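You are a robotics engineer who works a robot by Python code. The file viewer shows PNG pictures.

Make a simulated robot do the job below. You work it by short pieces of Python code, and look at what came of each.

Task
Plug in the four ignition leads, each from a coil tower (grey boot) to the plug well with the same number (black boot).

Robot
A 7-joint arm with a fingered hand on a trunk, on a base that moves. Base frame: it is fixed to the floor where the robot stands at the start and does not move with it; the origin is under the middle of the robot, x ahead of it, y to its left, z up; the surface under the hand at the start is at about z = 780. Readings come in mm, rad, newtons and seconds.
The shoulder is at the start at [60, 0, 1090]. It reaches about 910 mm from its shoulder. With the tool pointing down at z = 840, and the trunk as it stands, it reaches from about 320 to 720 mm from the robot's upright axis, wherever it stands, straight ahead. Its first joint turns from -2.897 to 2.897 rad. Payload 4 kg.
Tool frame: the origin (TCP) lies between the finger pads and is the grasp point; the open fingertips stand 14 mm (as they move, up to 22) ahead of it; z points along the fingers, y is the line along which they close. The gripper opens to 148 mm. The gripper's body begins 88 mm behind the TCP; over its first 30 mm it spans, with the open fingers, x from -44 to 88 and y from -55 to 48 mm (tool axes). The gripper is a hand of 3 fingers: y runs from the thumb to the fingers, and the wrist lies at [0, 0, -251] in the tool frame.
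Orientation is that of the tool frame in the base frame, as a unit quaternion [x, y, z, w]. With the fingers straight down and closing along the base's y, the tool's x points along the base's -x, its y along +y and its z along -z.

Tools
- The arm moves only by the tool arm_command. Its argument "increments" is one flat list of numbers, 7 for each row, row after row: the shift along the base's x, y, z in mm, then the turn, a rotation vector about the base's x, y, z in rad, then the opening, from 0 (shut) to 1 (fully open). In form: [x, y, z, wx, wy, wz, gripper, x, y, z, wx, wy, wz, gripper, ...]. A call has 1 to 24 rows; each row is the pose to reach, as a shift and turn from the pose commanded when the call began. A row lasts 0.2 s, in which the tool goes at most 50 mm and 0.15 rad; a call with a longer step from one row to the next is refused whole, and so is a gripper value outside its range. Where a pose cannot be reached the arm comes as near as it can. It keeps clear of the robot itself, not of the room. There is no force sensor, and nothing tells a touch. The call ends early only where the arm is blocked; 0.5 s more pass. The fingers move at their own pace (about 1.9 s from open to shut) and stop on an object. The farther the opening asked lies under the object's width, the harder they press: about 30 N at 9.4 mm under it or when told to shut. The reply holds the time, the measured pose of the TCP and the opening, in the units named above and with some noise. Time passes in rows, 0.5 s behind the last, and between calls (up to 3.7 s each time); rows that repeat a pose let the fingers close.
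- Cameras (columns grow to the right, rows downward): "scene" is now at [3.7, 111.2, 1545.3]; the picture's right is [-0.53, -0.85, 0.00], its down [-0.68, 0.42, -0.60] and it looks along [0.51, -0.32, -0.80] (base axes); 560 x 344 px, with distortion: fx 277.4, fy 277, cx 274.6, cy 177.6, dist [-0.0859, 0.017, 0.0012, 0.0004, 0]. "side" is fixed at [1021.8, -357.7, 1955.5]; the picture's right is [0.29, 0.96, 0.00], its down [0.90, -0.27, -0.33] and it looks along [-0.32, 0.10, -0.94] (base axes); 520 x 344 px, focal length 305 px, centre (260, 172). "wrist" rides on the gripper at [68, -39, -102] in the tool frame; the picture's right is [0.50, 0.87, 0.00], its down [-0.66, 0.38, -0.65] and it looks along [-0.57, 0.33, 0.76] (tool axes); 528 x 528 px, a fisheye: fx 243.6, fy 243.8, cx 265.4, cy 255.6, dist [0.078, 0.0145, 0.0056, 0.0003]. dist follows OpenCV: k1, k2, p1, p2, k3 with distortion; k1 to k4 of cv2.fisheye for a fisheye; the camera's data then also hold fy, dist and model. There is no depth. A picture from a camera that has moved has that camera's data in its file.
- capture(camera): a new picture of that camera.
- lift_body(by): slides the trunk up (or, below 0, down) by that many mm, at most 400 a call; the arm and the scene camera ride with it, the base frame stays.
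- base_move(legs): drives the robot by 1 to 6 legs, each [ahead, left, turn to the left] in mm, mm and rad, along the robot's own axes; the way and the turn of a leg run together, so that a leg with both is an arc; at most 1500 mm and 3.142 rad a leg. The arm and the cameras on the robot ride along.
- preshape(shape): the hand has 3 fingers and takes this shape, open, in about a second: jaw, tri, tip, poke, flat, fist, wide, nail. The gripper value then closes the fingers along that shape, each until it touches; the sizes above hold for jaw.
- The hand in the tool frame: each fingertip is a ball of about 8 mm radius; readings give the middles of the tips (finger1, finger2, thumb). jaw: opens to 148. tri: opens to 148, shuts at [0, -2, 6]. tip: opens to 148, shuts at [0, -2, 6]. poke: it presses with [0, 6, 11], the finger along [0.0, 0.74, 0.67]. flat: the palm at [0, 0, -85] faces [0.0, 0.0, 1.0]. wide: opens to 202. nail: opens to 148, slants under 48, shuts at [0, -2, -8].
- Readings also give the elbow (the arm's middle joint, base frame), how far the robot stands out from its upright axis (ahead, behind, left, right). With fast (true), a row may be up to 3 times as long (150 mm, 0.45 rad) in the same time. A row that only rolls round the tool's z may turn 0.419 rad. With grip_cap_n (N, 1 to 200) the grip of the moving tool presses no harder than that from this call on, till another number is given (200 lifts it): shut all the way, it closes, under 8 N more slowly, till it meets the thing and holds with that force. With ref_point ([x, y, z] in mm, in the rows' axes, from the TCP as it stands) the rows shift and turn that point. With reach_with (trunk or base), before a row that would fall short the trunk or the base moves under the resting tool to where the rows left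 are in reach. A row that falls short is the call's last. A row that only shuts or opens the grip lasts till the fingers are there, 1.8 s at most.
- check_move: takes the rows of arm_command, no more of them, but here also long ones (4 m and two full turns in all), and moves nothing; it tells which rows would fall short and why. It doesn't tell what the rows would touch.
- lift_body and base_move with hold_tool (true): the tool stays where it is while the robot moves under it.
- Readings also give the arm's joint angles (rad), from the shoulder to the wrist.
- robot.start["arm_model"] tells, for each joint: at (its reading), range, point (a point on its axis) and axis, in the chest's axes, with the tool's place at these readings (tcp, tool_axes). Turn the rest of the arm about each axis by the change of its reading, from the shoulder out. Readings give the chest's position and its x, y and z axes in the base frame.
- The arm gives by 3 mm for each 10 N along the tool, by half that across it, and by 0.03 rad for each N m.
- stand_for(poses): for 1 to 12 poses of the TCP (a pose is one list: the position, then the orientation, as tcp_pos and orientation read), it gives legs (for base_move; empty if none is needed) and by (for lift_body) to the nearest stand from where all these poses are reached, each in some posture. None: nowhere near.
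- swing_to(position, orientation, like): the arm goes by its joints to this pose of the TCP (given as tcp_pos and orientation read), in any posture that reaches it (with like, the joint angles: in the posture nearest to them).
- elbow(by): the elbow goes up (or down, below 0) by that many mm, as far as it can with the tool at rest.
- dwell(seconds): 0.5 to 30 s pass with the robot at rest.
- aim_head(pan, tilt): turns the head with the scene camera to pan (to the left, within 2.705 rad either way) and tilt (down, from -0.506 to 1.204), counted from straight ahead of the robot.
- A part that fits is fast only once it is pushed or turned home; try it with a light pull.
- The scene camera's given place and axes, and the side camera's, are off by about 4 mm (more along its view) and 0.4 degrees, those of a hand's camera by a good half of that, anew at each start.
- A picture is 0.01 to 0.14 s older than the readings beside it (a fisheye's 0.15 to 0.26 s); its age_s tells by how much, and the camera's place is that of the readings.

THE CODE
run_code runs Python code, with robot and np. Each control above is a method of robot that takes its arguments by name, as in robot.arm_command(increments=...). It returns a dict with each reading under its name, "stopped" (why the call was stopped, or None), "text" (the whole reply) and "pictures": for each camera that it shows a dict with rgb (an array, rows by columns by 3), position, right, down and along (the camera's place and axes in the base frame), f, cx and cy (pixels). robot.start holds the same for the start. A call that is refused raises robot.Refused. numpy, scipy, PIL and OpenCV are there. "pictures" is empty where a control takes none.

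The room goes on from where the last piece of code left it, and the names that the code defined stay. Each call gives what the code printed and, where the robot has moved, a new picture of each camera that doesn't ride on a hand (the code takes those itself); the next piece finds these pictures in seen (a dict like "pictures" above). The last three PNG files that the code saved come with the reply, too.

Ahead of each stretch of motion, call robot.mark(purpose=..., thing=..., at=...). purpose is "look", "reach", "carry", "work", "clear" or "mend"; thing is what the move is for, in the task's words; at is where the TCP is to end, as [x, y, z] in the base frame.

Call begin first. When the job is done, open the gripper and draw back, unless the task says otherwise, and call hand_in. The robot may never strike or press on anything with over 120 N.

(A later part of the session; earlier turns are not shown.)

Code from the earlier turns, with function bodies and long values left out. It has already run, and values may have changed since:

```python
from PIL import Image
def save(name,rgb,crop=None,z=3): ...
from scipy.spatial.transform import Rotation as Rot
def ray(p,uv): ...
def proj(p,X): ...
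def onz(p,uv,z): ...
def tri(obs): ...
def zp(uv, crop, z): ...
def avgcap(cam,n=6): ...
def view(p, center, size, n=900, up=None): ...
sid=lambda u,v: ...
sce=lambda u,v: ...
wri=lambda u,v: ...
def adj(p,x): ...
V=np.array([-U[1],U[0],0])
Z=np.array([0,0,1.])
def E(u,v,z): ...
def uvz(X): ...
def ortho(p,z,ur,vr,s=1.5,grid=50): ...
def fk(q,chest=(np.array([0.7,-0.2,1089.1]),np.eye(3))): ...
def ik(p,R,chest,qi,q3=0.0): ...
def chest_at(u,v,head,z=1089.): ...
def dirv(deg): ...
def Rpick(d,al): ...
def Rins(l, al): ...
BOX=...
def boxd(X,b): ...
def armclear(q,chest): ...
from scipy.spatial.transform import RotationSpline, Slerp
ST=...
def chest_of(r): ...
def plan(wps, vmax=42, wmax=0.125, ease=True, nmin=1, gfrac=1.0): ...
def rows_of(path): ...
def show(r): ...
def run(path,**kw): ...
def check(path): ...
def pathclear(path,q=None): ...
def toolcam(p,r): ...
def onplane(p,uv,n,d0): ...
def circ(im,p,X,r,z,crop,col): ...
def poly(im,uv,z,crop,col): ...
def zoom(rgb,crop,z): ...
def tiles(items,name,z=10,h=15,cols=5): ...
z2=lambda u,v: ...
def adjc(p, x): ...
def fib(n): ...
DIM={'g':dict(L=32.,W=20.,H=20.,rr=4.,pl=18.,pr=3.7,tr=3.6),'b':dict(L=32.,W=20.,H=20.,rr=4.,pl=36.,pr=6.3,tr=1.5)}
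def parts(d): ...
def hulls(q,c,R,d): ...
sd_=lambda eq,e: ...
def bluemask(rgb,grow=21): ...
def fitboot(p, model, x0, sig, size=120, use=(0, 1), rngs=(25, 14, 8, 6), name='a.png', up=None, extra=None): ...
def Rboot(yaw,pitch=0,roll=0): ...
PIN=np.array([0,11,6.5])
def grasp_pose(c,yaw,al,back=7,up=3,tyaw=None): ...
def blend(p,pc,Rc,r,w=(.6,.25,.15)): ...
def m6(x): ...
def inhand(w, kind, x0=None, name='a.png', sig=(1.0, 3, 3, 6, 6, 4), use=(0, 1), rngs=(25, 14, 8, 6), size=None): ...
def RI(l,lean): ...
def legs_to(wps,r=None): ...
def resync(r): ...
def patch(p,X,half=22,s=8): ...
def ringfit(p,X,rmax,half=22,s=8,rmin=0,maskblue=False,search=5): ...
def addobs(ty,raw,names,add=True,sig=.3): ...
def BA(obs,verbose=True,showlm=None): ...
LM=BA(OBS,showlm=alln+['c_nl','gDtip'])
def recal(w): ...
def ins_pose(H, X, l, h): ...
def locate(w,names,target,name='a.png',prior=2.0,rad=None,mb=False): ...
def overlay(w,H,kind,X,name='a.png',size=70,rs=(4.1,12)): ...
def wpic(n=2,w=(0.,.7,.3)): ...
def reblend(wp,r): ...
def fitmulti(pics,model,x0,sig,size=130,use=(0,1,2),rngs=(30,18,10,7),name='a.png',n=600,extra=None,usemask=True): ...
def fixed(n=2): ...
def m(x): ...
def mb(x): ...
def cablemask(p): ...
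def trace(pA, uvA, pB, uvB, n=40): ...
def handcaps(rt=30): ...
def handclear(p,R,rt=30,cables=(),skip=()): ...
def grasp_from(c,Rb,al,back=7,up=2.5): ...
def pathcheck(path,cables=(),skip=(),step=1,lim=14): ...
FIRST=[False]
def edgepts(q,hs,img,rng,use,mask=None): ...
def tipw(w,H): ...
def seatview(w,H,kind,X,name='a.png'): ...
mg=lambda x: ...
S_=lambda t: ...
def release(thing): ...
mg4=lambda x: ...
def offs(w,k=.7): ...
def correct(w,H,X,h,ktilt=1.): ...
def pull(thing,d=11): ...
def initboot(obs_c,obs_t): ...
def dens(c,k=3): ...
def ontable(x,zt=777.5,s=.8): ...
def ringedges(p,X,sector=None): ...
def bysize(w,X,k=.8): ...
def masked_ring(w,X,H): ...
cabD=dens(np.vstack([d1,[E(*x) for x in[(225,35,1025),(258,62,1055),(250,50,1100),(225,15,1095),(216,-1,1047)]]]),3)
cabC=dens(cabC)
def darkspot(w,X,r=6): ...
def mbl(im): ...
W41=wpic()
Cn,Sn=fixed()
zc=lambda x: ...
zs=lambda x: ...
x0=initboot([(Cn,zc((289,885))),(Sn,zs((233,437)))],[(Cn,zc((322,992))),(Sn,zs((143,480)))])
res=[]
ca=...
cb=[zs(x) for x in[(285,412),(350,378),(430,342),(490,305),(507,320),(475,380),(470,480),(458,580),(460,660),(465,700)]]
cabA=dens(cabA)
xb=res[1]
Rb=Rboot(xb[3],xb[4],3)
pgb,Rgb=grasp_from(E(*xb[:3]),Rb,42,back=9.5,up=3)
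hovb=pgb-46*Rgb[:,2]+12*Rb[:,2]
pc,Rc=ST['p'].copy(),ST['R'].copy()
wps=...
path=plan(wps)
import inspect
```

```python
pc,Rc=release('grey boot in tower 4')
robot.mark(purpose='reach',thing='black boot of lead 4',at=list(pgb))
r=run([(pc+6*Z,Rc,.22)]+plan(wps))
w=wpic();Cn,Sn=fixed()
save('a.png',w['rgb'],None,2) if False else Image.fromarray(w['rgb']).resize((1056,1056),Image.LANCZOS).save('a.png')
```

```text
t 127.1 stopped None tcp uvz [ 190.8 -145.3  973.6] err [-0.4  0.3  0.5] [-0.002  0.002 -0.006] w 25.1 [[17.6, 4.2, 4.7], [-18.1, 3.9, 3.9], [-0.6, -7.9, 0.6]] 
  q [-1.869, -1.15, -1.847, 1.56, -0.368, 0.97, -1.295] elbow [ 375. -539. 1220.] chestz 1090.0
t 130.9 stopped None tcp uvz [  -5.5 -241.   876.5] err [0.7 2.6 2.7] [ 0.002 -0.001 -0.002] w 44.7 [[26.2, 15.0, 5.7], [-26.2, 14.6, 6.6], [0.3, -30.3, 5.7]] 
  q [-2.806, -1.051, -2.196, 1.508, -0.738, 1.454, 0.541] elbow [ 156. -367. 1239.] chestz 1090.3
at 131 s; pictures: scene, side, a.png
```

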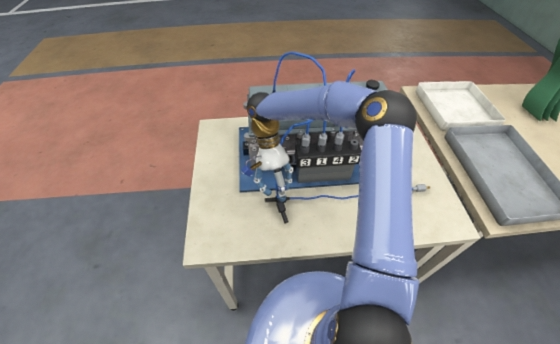

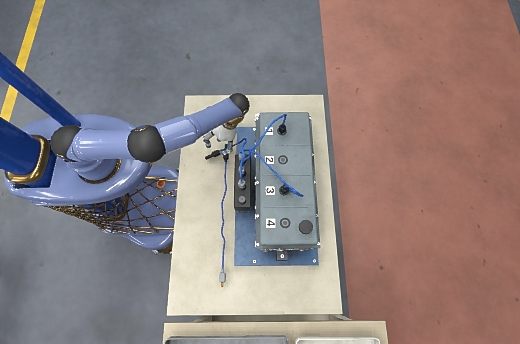

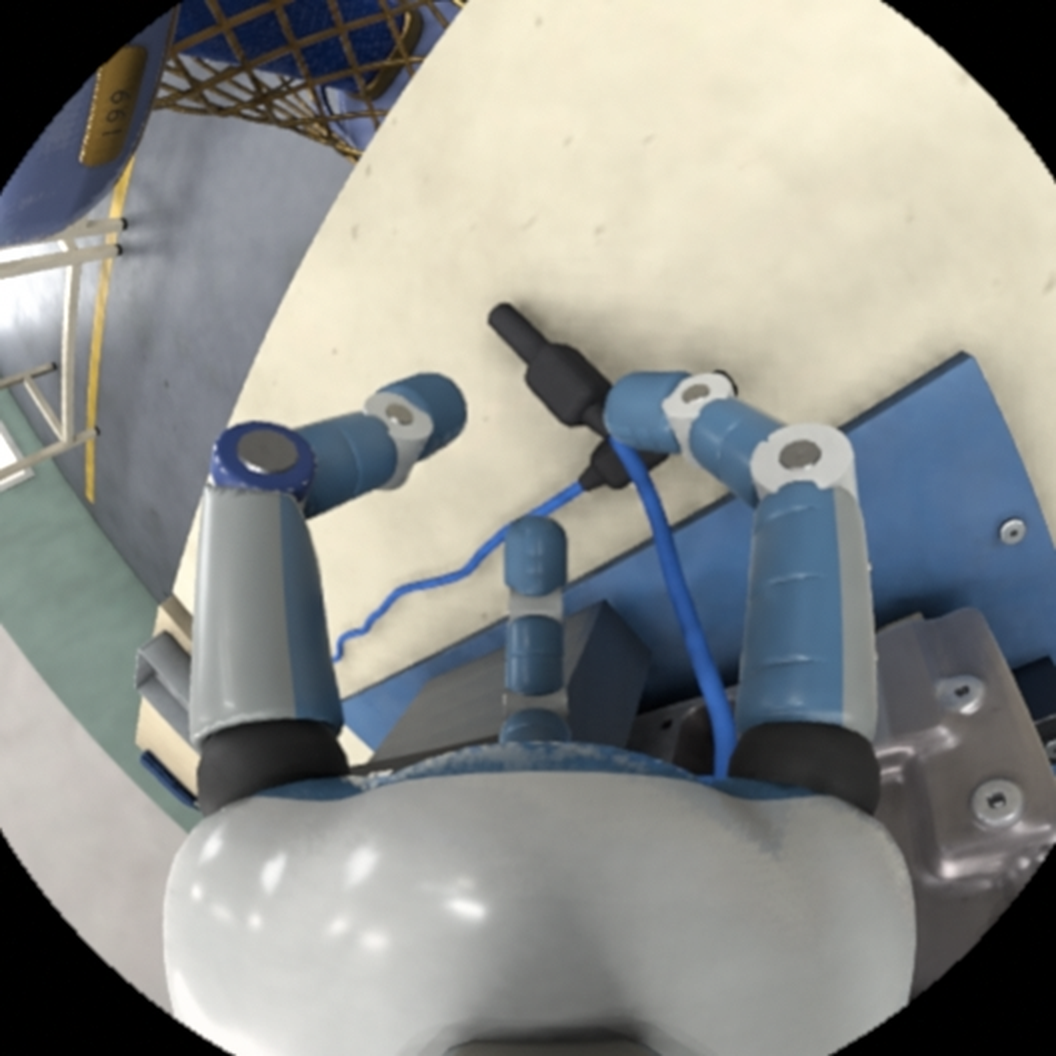

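```python
xn,sd=fitmulti([w,Cn,Sn],mb,xb,[5,5,5,8,8,15],extra=ontable,use=(0,1),rngs=(30,18,10,7),name='a.png')
print(xn.round(1),sd.round(1))
xn2,sd=fitmulti([w,Cn],mb,xn,[5,5,5,8,8,15],extra=ontable,use=(0,1,2),rngs=(12,8,6),name='b.png',n=800)
print(xn2.round(1),sd.round(1))
print(w['t']-ST['p'])
print(DIM, PIN)
```

```text
[   1.2 -255.2  804.7  285.5   24.4    7.6] [0.3 0.3 0.7 0.4 0.7 1.6]
[   1.7 -255.1  803.4  285.2   23.6    6.6] [0.3 0.2 0.8 0.4 0.7 1.5]
[0.92670512 1.42817512 2.47497951]
{'g': {'L': 33, 'W': 21.8, 'H': 21.8, 'rr': 5.4, 'pl': 17.2, 'pr': 3.7, 'tr': 3.7}, 'b': {'L': 33, 'W': 21.8, 'H': 21.8, 'rr': 5.4, 'pl': 34.5, 'pr': 6.55, 'tr': 1.8}} [ 0.  11.   6.5]
at 131 s; pictures: a.png, b.png
```

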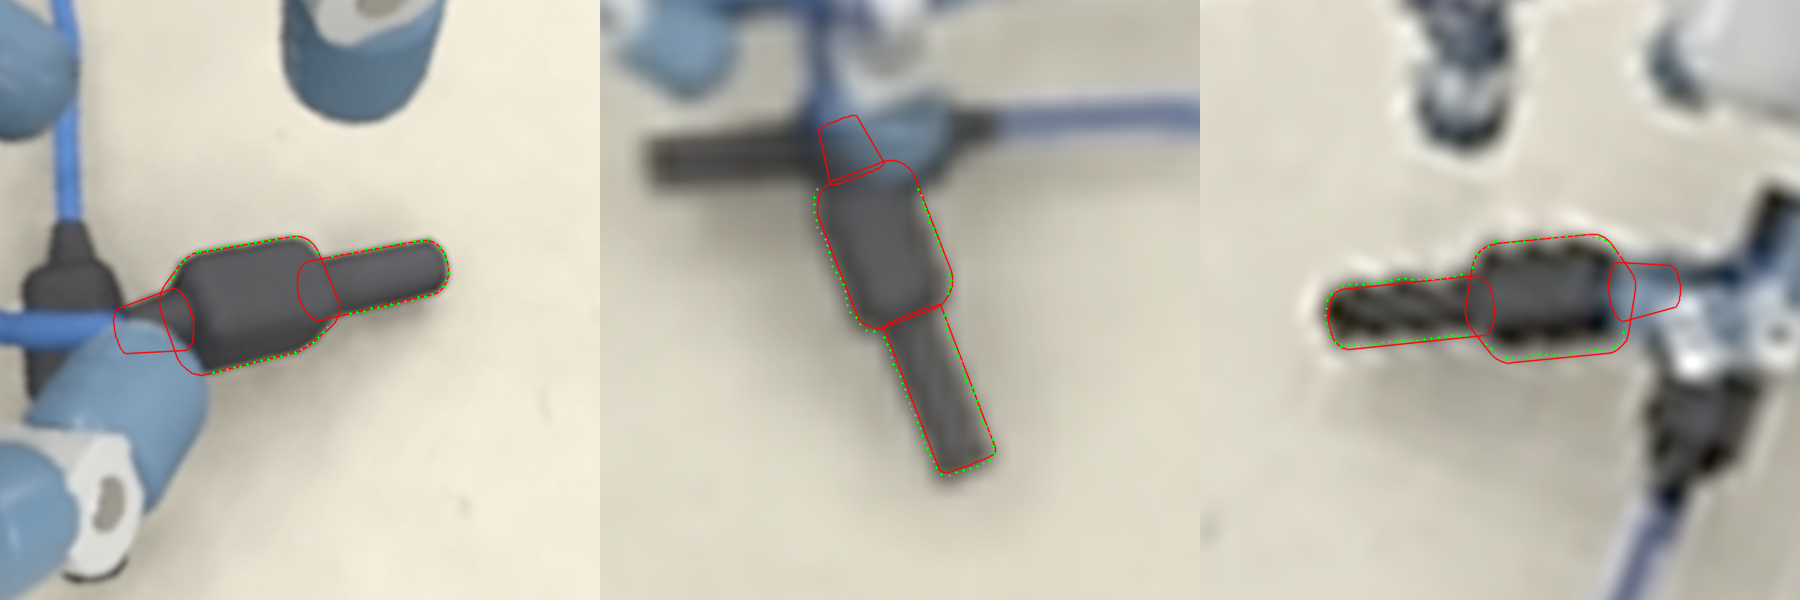

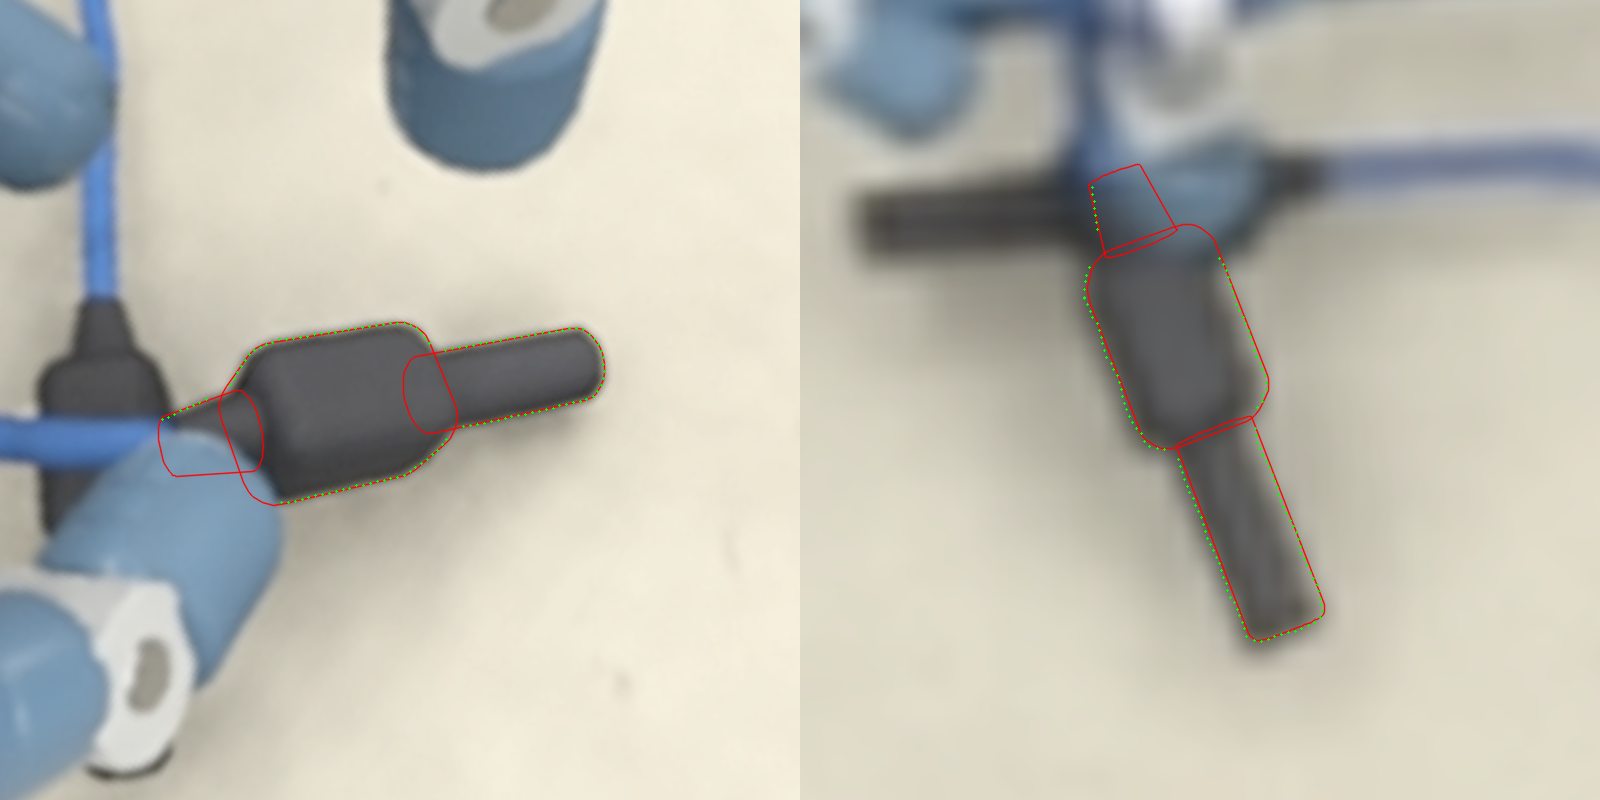

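```python
xb=xn2.copy();xb[2]=803.8
pgb,Rgb=grasp_from(E(*xb[:3]),Rboot(*xb[3:]),41.5,back=9.5,up=3)
pgb=pgb-offs(w)-0.4*Z
print(uvz(pgb).round(1), uvz(pgb-251*Rgb[:,2]).round(0))
pth=plan([(pgb-18*Rgb[:,2]+5*Z,Rgb,.3),(pgb,Rgb,.3)],vmax=20)
pathcheck(pth,(cabA,cabC,cabD),lim=25)
print(np.array([uvz(c) for c in cabA[::len(cabA)//14]]).round(0))
print(BOX)
```

```text
[  -0.5 -256.4  818.7] [ -47. -159. 1045.]
0 [  -6. -244.  866.] [-2.81 -1.07 -2.2   1.51 -0.76  1.45  0.56] 0.0 320 114 {'coil': (24, 'f2'), 0: (23, 'palm')}
1 [  -5. -247.  852.] [-2.82 -1.11 -2.2   1.52 -0.8   1.45  0.61] 0.0 309 103 {0: (19, 'f2')}
2 [  -4. -250.  838.] [-2.82 -1.14 -2.2   1.52 -0.83  1.44  0.64] 0.0 299 94 {'bB': (19, 'f1'), 0: (14, 'f1')}
3 [  -1. -254.  824.] [-2.81 -1.16 -2.2   1.54 -0.86  1.42  0.66] 0.0 292 89 {'table': (22, 'f1'), 'bB': (8, 'f2'), 0: (15, 'palm')}
4 [  -0. -256.  819.] [-2.81 -1.17 -2.2   1.55 -0.87  1.41  0.67] 0.0 289 88 {'table': (17, 'f1'), 'bB': (5, 'f2'), 0: (14, 'palm')}
5 rows every row is in reach
fingertips at the last pose, as now bent (base frame): [[483.0, -371.0, 806.0], [535.0, -375.0, 812.0], [504.0, -414.0, 828.0]]
[[  -7. -231.  819.]
 [  -8. -210.  838.]
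 [ -10. -190.  858.]
 [ -11. -168.  875.]
 [  -9. -153.  900.]
 [  -1. -143.  929.]
 [   8. -134.  955.]
 [  20. -129.  982.]
 [  36. -125. 1006.]
 [  56. -129. 1021.]
 [  80. -135. 1033.]
 [ 102. -135. 1044.]
 [ 126. -136. 1044.]
 [ 151. -140. 1038.]
 [ 175. -140. 1021.]]
{'eng': ([-78, -103, 780], [400, 112, 975]), 'cover': ([-73, -82, 780], [390, 97, 1002]), 'coil': ([55, -167, 780], [257, -113, 928]), 'table': ([-294, -410, 740], [606, 210, 778]), 'plate': ([-129, -176, 770], [442, 134, 789]), 'brk': ([-120, -22, 780], [-78, 18, 828]), 't1': ([np.float64(69.75272423917615), np.float64(-151.0979235954394), 920], [np.float64(91.75272423917615), np.float64(-129.0979235954394), 995]), 't2': ([np.float64(119.56220583954627), np.float64(-151.05548879216818), 920], [np.float64(141.56220583954627), np.float64(-129.05548879216818), 995]), 't3': ([np.float64(169.55431243316457), np.float64(-150.97153097506578), 920], [np.float64(191.55431243316457), np.float64(-128.97153097506578), 995]), 't4': ([np.float64(219.43117782432694), np.float64(-150.8167155515917), 920], [np.float64(241.43117782432694), np.float64(-128.8167155515917), 950]), 'w3': ([205, -12, 1000], [227, 10, 1047]), 'w1': ([-10, -12, 1000], [12, 10, 1047]), 'bB': ([-48, -229, 778], [32, -207, 800])}
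at 131 s; pictures: scene, side
```

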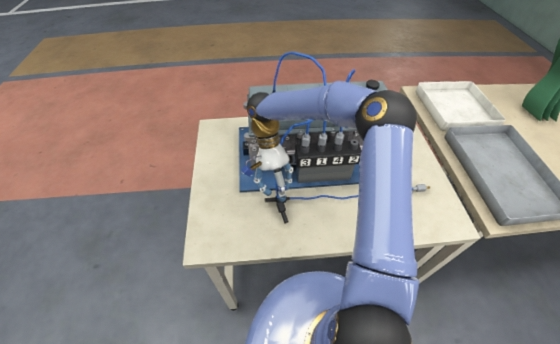

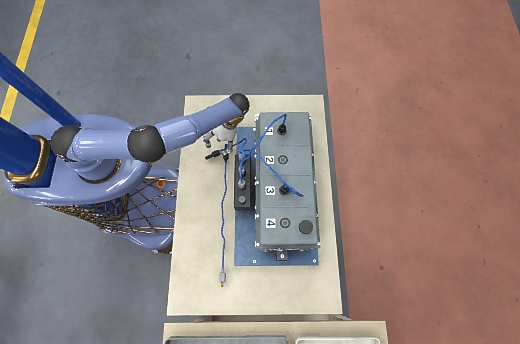

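```python
robot.mark(purpose='reach',thing='black boot of lead 4',at=list(pgb))
r=run(pth+[(pgb,Rgb,.06)])
w=wpic()
HB=inhand(w,'b',[0,3,13,38,0,0],use=(0,1,2),rngs=(35,25,14,8,6))
print({k:np.round(v,2) for k,v in HB.items() if k in('x','tip','c')})
Image.fromarray(w['rgb']).resize((1056,1056),Image.LANCZOS).save('c.png')
```

```text
t 133.6 stopped None tcp uvz [   1.  -256.2  819.9] err [1.4 0.2 1.2] [ 0.004 -0.003 -0.003] w 23.4 [[15.6, 7.3, 4.8], [-16.4, 4.0, 3.3], [-0.1, -10.4, 1.8]] 
  q [-2.786, -1.197, -2.152, 1.548, -0.909, 1.44, 0.689] elbow [ 168. -353. 1195.] chestz 1090.8
in hand [ 0.15  2.1  12.59 37.02 -1.45  0.92] sd [0.53 0.44 0.85 0.74 0.5  2.76] tip [  1.44 -28.6   53.29]
{'x': array([ 0.15,  2.1 , 12.59, 37.02, -1.45,  0.92]), 'c': array([ 0.15,  2.1 , 12.59]), 'tip': array([  1.44, -28.6 ,  53.29])}
at 134 s; pictures: scene, side, a.png, c.png
```

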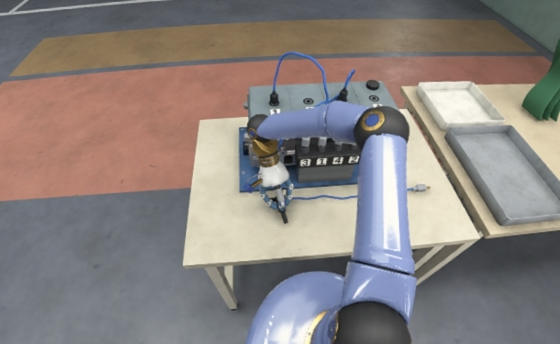

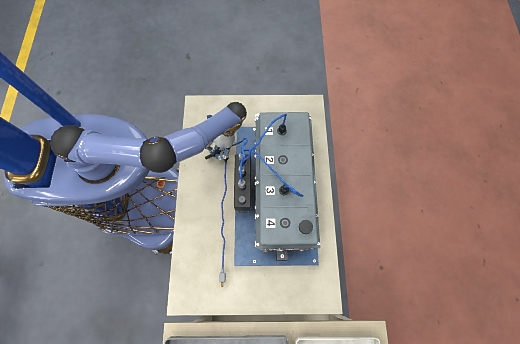

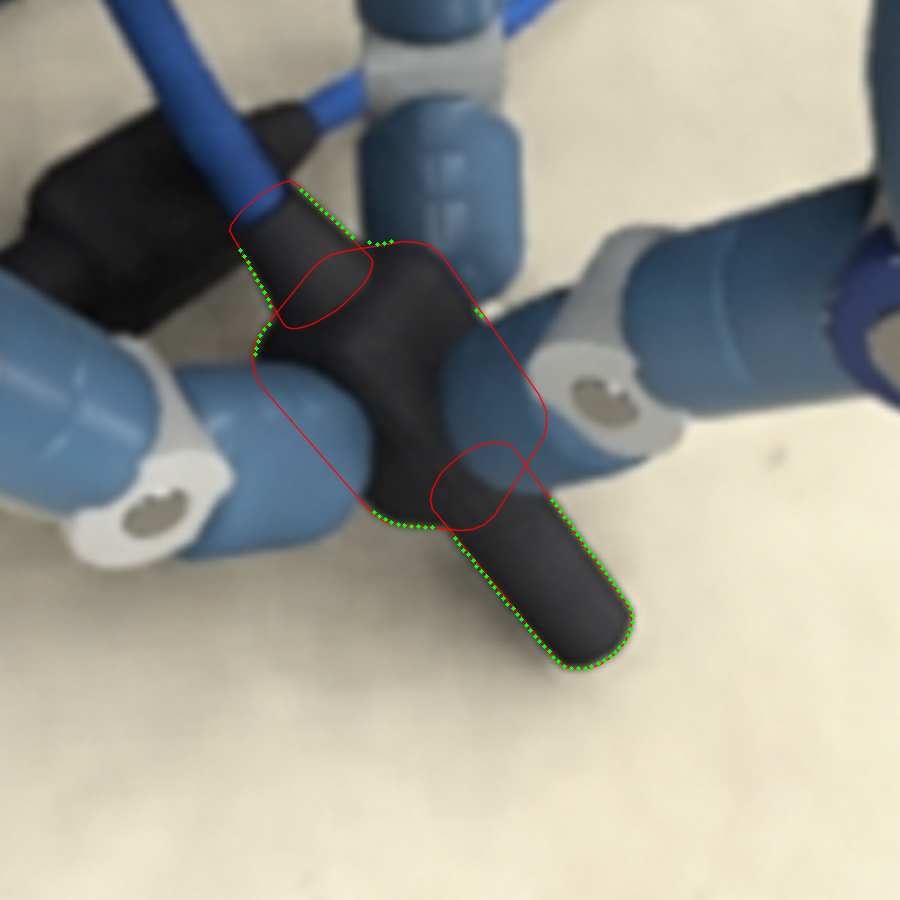

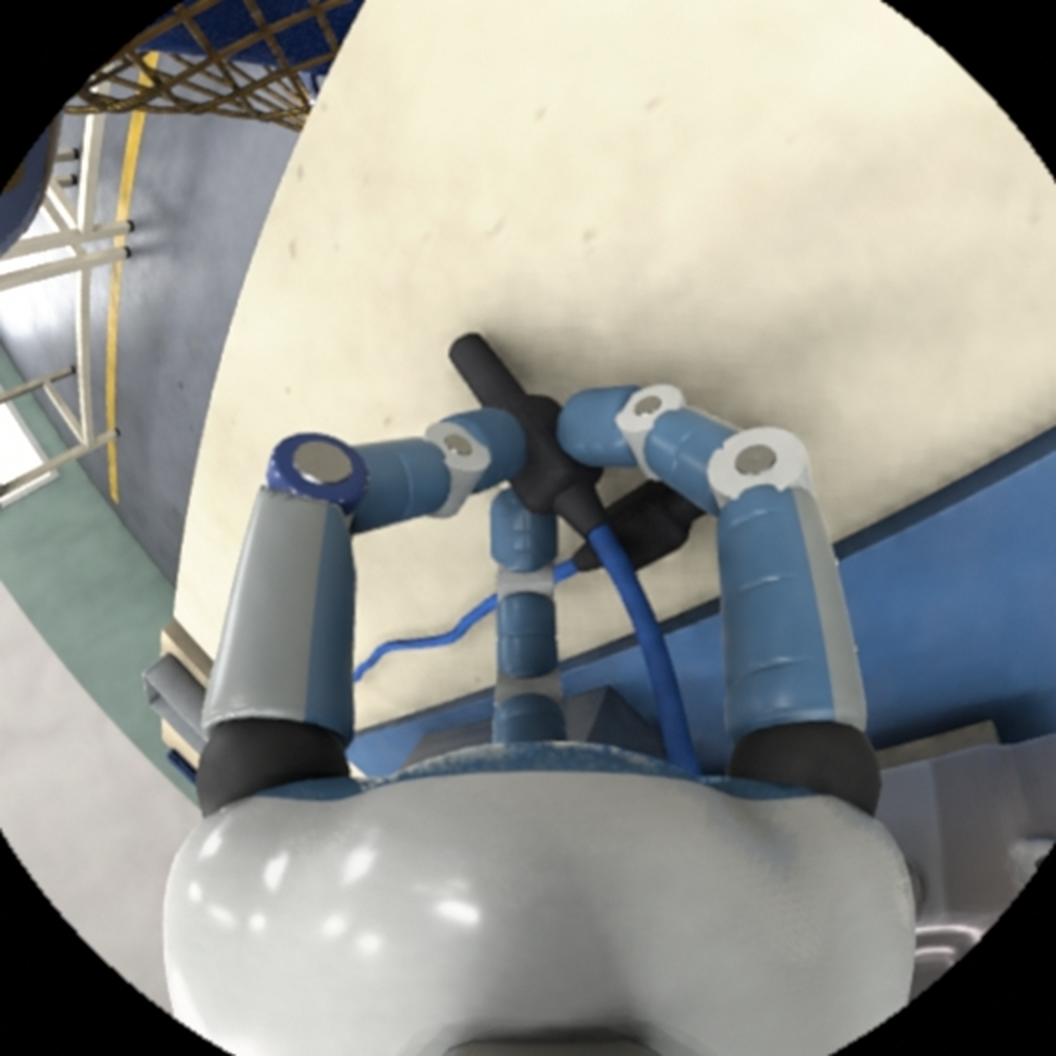

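```python
l4=297
ph,Rh=ins_pose(HB,LM['w4'],l4,26)
sl=Slerp([0,1],Rot.from_matrix(np.array([ST['R'],Rh])))
S_=lambda t:sl([t])[0].as_matrix()
print(uvz(ph).round(1),uvz(ph-251*Rh[:,2]).round(0),np.degrees((Rot.from_matrix(Rh)*Rot.from_matrix(ST['R']).inv()).magnitude()))
wps=[(ST['p']+25*Z-3*V,ST['R'],.06),(E(35,-285,950),S_(.15),.06),(E(140,-300,1070),S_(.4),.06),(E(265,-235,1130),S_(.68),.06),(E(328,-100,1125),S_(.93),.06),(ph+22*Z,Rh,.06),(ph,Rh,.06)]
pth=plan(wps,vmax=38)
pathcheck(pth,(cabC,cabD),lim=25)
T3=LM['t3']+50*Z
print([int(np.linalg.norm(p+R@(HB['c']-30*HB['R'][:,0])-T3)) for p,R,g_ in pth])
save('a.png',seen['side']['rgb'],(180,90,340,290),6)
save('b.png',seen['scene']['rgb'],(230,40,440,240),5)
```

```text
[ 325.4   -9.1 1088.1] [ 389. -146. 1288.] 64.37274048528009
0 [  -0. -259.  839.] [-2.78 -1.15 -2.15  1.57 -0.87  1.45  0.68] 0.0 299 101 {}
4 [  47. -288.  971.] [-2.54 -0.57 -2.15  1.88 -0.55  1.24  0.38] 0.0 402 242 {}
8 [ 148. -300. 1075.] [-2.05 -0.07 -2.15  1.95 -0.1   1.12 -0.38] 0.0 402 365 {}
12 [ 263. -237. 1130.] [-1.8  -0.25 -2.15  1.68 -0.02  1.1  -0.77] 0.0 402 416 {}
16 [ 328. -108. 1125.] [-1.99 -0.7  -2.15  1.23 -0.2   1.06 -0.81] 0.0 402 367 {}
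20 [ 325.   -9. 1088.] [-2.25 -0.99 -2.15  0.85 -0.35  1.09 -0.8 ] 0.0 402 293 {}
21 rows every row is in reach
fingertips at the last pose, as now bent (base frame): [[873.0, -235.0, 1091.0], [905.0, -231.0, 1090.0], [892.0, -247.0, 1082.0]]
[263, 242, 223, 205, 189, 177, 169, 167, 169, 171, 174, 179, 184, 186, 191, 198, 207, 216, 229, 233, 225]
at 134 s; pictures: scene, side, a.png, b.png
```

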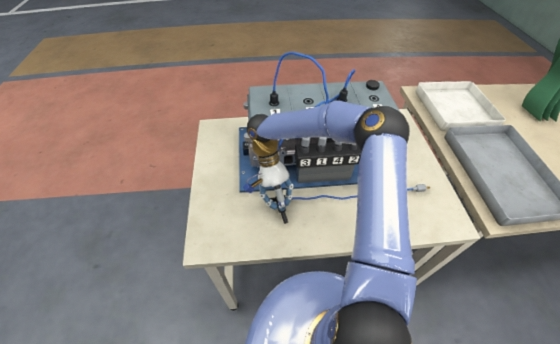

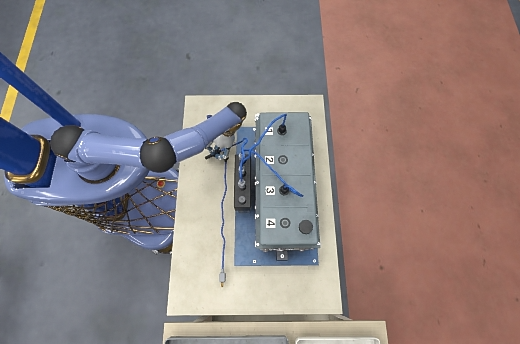

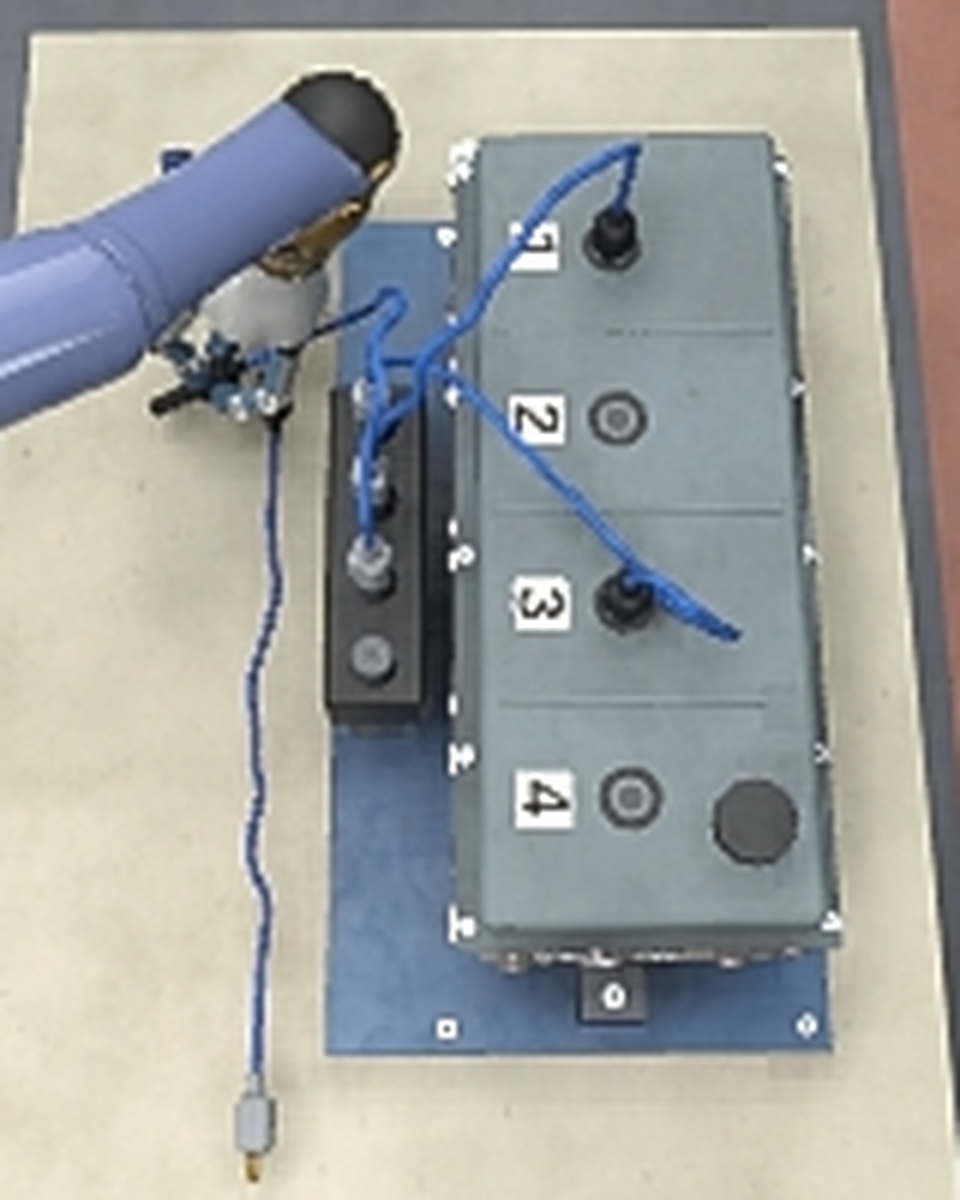

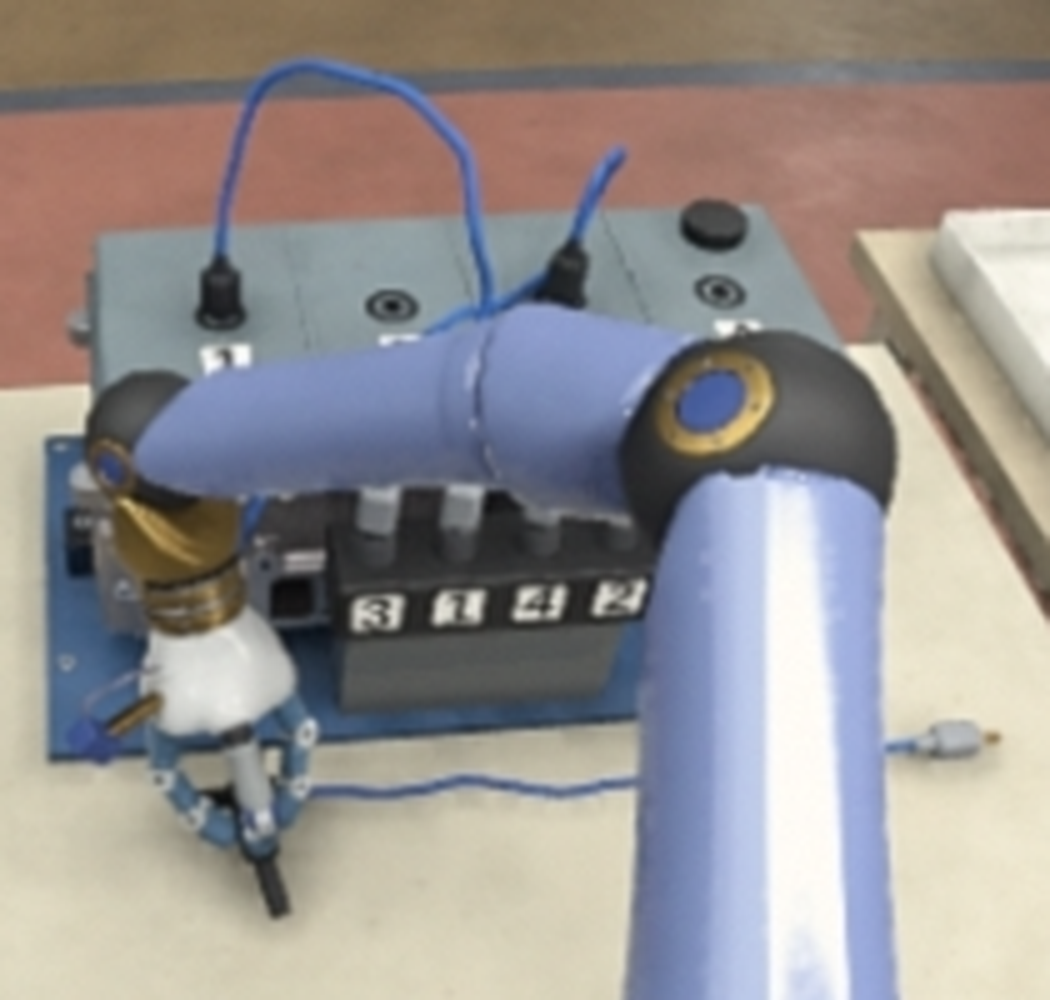

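```python
robot.mark(purpose='carry',thing='black boot of lead 4 to plug well 4',at=list(ph))
r=run(pth)
w=wpic()
HB2=inhand(w,'b',HB['x'],sig=(.7,3,3,6,6,4),use=(0,1,2),rngs=(35,25,14,8,6))
Image.fromarray(w['rgb']).resize((1056,1056),Image.LANCZOS).save('c.png')
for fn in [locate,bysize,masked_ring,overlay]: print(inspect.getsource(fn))
```

```text
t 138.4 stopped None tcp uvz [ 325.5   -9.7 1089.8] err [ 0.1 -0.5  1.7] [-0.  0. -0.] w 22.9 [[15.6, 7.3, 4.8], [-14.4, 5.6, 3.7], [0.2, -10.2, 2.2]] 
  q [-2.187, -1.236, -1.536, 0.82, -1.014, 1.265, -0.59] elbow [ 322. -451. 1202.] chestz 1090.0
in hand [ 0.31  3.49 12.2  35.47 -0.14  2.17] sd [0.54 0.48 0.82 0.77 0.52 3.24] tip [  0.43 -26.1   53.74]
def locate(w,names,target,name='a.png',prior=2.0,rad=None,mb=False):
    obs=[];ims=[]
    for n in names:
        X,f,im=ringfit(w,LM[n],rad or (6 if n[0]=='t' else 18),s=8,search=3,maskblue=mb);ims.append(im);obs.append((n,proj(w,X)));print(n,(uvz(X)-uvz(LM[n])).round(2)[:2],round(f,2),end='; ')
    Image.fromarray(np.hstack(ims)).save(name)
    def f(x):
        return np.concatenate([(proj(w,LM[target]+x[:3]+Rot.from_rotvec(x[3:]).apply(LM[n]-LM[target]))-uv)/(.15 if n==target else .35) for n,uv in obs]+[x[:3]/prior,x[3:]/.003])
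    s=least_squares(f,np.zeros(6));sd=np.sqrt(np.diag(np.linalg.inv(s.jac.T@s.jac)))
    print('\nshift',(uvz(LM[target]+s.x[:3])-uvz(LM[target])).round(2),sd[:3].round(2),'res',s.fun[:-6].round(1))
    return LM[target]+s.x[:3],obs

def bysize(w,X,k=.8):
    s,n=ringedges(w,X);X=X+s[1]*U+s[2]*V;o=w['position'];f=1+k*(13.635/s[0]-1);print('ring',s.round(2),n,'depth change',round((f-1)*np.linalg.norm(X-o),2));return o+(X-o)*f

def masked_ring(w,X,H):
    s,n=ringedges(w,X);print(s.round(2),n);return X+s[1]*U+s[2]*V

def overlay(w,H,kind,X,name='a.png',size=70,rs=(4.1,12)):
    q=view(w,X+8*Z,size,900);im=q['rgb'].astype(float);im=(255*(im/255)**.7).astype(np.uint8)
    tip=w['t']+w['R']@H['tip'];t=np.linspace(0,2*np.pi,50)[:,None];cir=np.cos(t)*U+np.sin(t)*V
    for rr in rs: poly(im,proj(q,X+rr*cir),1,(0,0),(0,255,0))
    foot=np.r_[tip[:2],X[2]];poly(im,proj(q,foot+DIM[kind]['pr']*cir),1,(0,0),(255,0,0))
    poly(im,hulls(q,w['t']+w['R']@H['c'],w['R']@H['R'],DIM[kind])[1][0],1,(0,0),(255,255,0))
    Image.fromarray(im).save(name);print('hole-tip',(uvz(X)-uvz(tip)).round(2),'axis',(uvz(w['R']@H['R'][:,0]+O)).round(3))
at 138 s; pictures: scene, side, a.png, c.png
```

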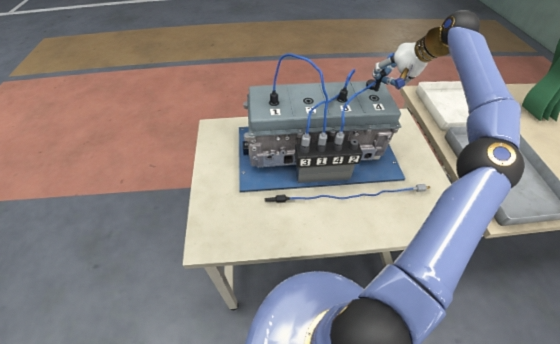

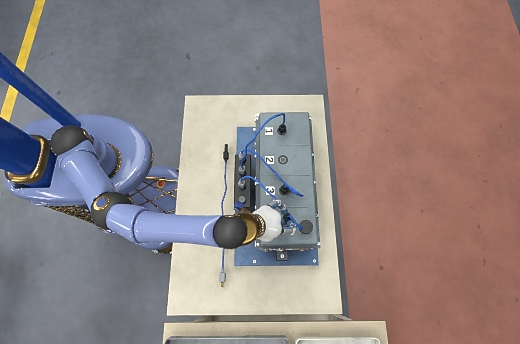

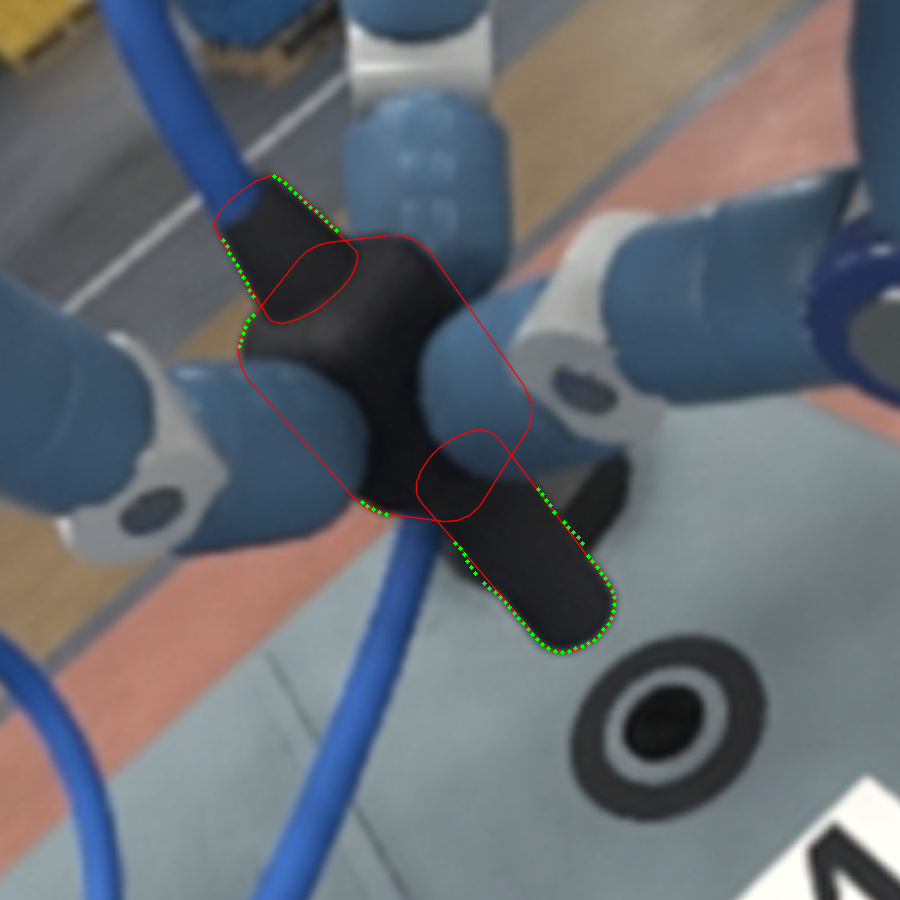

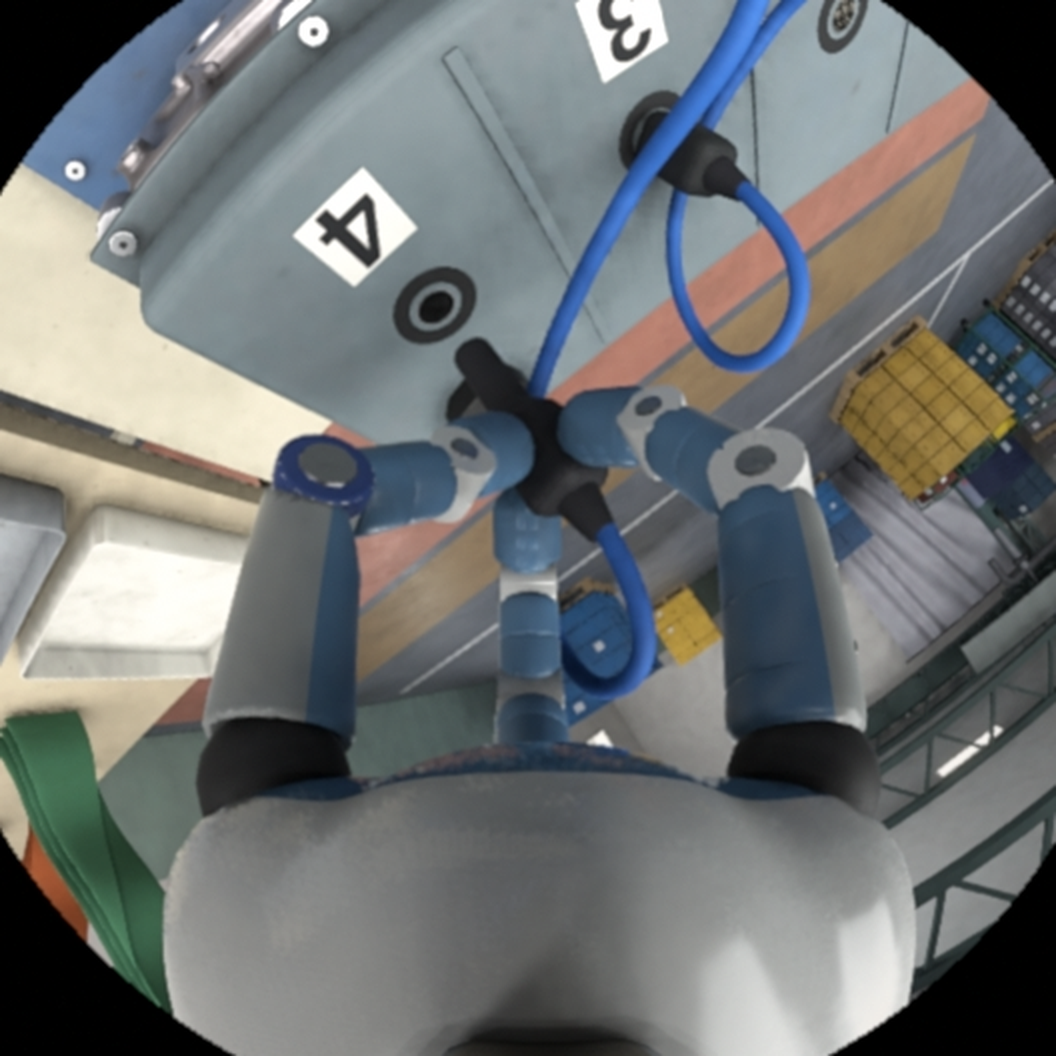

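```python
X,obs=locate(w,['w4','w2'],'w4',name='b.png')
X2=bysize(w,X)
print(uvz(X).round(2),uvz(X2).round(2))
overlay(w,HB2,'b',X2,rs=(7.2,13.6,17),size=90)
Cn,Sn=fixed()
im1=Image.fromarray(Cn['rgb']).crop((310,30,440,150)).resize((910,840),Image.LANCZOS);im2=Image.fromarray(Sn['rgb']).crop((220,150,330,260)).resize((840,840),Image.LANCZOS)
Image.fromarray(np.hstack([np.array(im1),np.array(im2)])).save('c.png')
```

```text
w4 [0.6  0.95] 0.03; w2 [-0.76  1.95] 0.77; 
shift [0.56 0.56 0.48] [0.19 0.41 0.51] res [ 0.1  0.1 -0.2 -0.4]
ring [13.73 -0.04 -0.05] 72 depth change -1.09
[ 321.79   -0.31 1002.82] [ 321.67   -1.06 1003.64]
hole-tip [  0.24  -1.72 -27.22] axis [ 0.008  0.033 -0.999]
at 138 s; pictures: b.png, a.png, c.png
```

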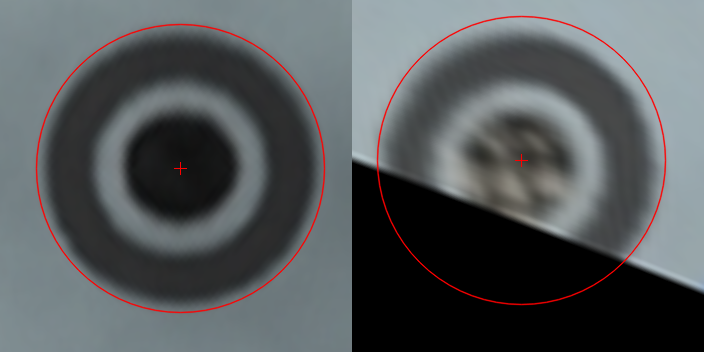

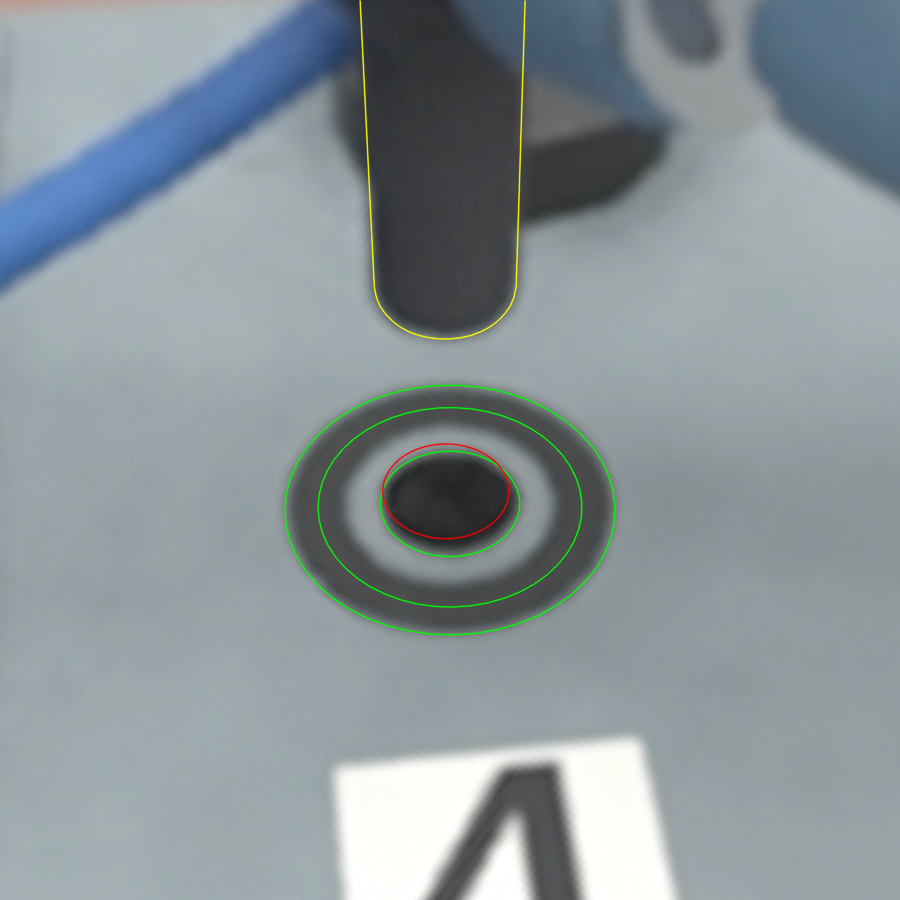

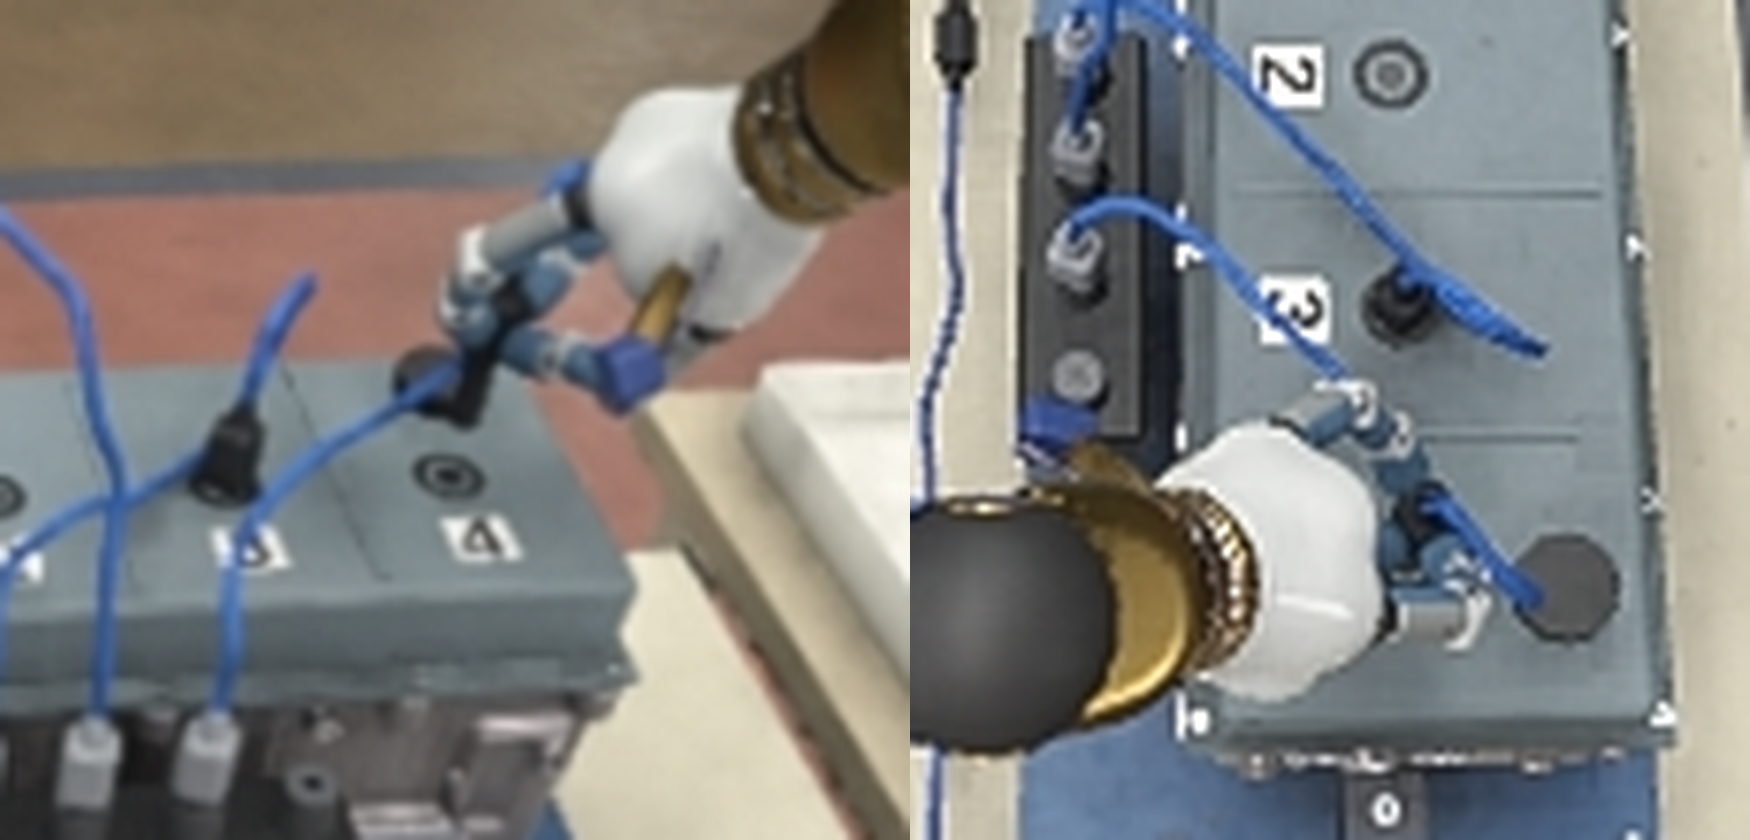

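```python
Xw=(X+X2)/2
p1,R1=correct(w,HB2,Xw,3,.85)
robot.mark(purpose='carry',thing='black boot of lead 4 to plug well 4',at=list(p1))
r=run(plan([(p1,R1,.06)],vmax=16))
w=wpic()
FIRST[0]=True
HB3=inhand(w,'b',HB2['x'],sig=(.5,1.5,1.5,3,3,3),use=(0,1,2),rngs=(14,8,6),name='b.png')
FIRST[0]=False
Xn=masked_ring(w,Xw,HB3)
print(uvz(Xn).round(2))
overlay(w,HB3,'b',Xn,rs=(7.2,13.6,17),size=70)
```

```text
t 139.5 stopped None tcp uvz [ 326.6   -8.  1066. ] err [0.5 0.9 2.3] [ 0.    -0.007  0.001] w 22.9 [[15.6, 7.3, 4.8], [-14.4, 5.6, 3.7], [0.2, -10.2, 2.2]] 
  q [-2.183, -1.264, -1.555, 0.843, -1.021, 1.248, -0.585] elbow [ 326. -448. 1193.] chestz 1090.0
in hand [ 0.36  3.47 12.17 35.62 -0.28  2.47] sd [0.38 0.36 0.61 0.61 0.41 2.57] tip [  0.61 -26.23  53.63]
[13.57  1.22 -0.79] 50
[ 322.95   -1.48 1003.23]
hole-tip [ 1.2  -1.77 -3.42] axis [ 0.006  0.005 -1.   ]
at 139 s; pictures: scene, side, b.png, a.png
```

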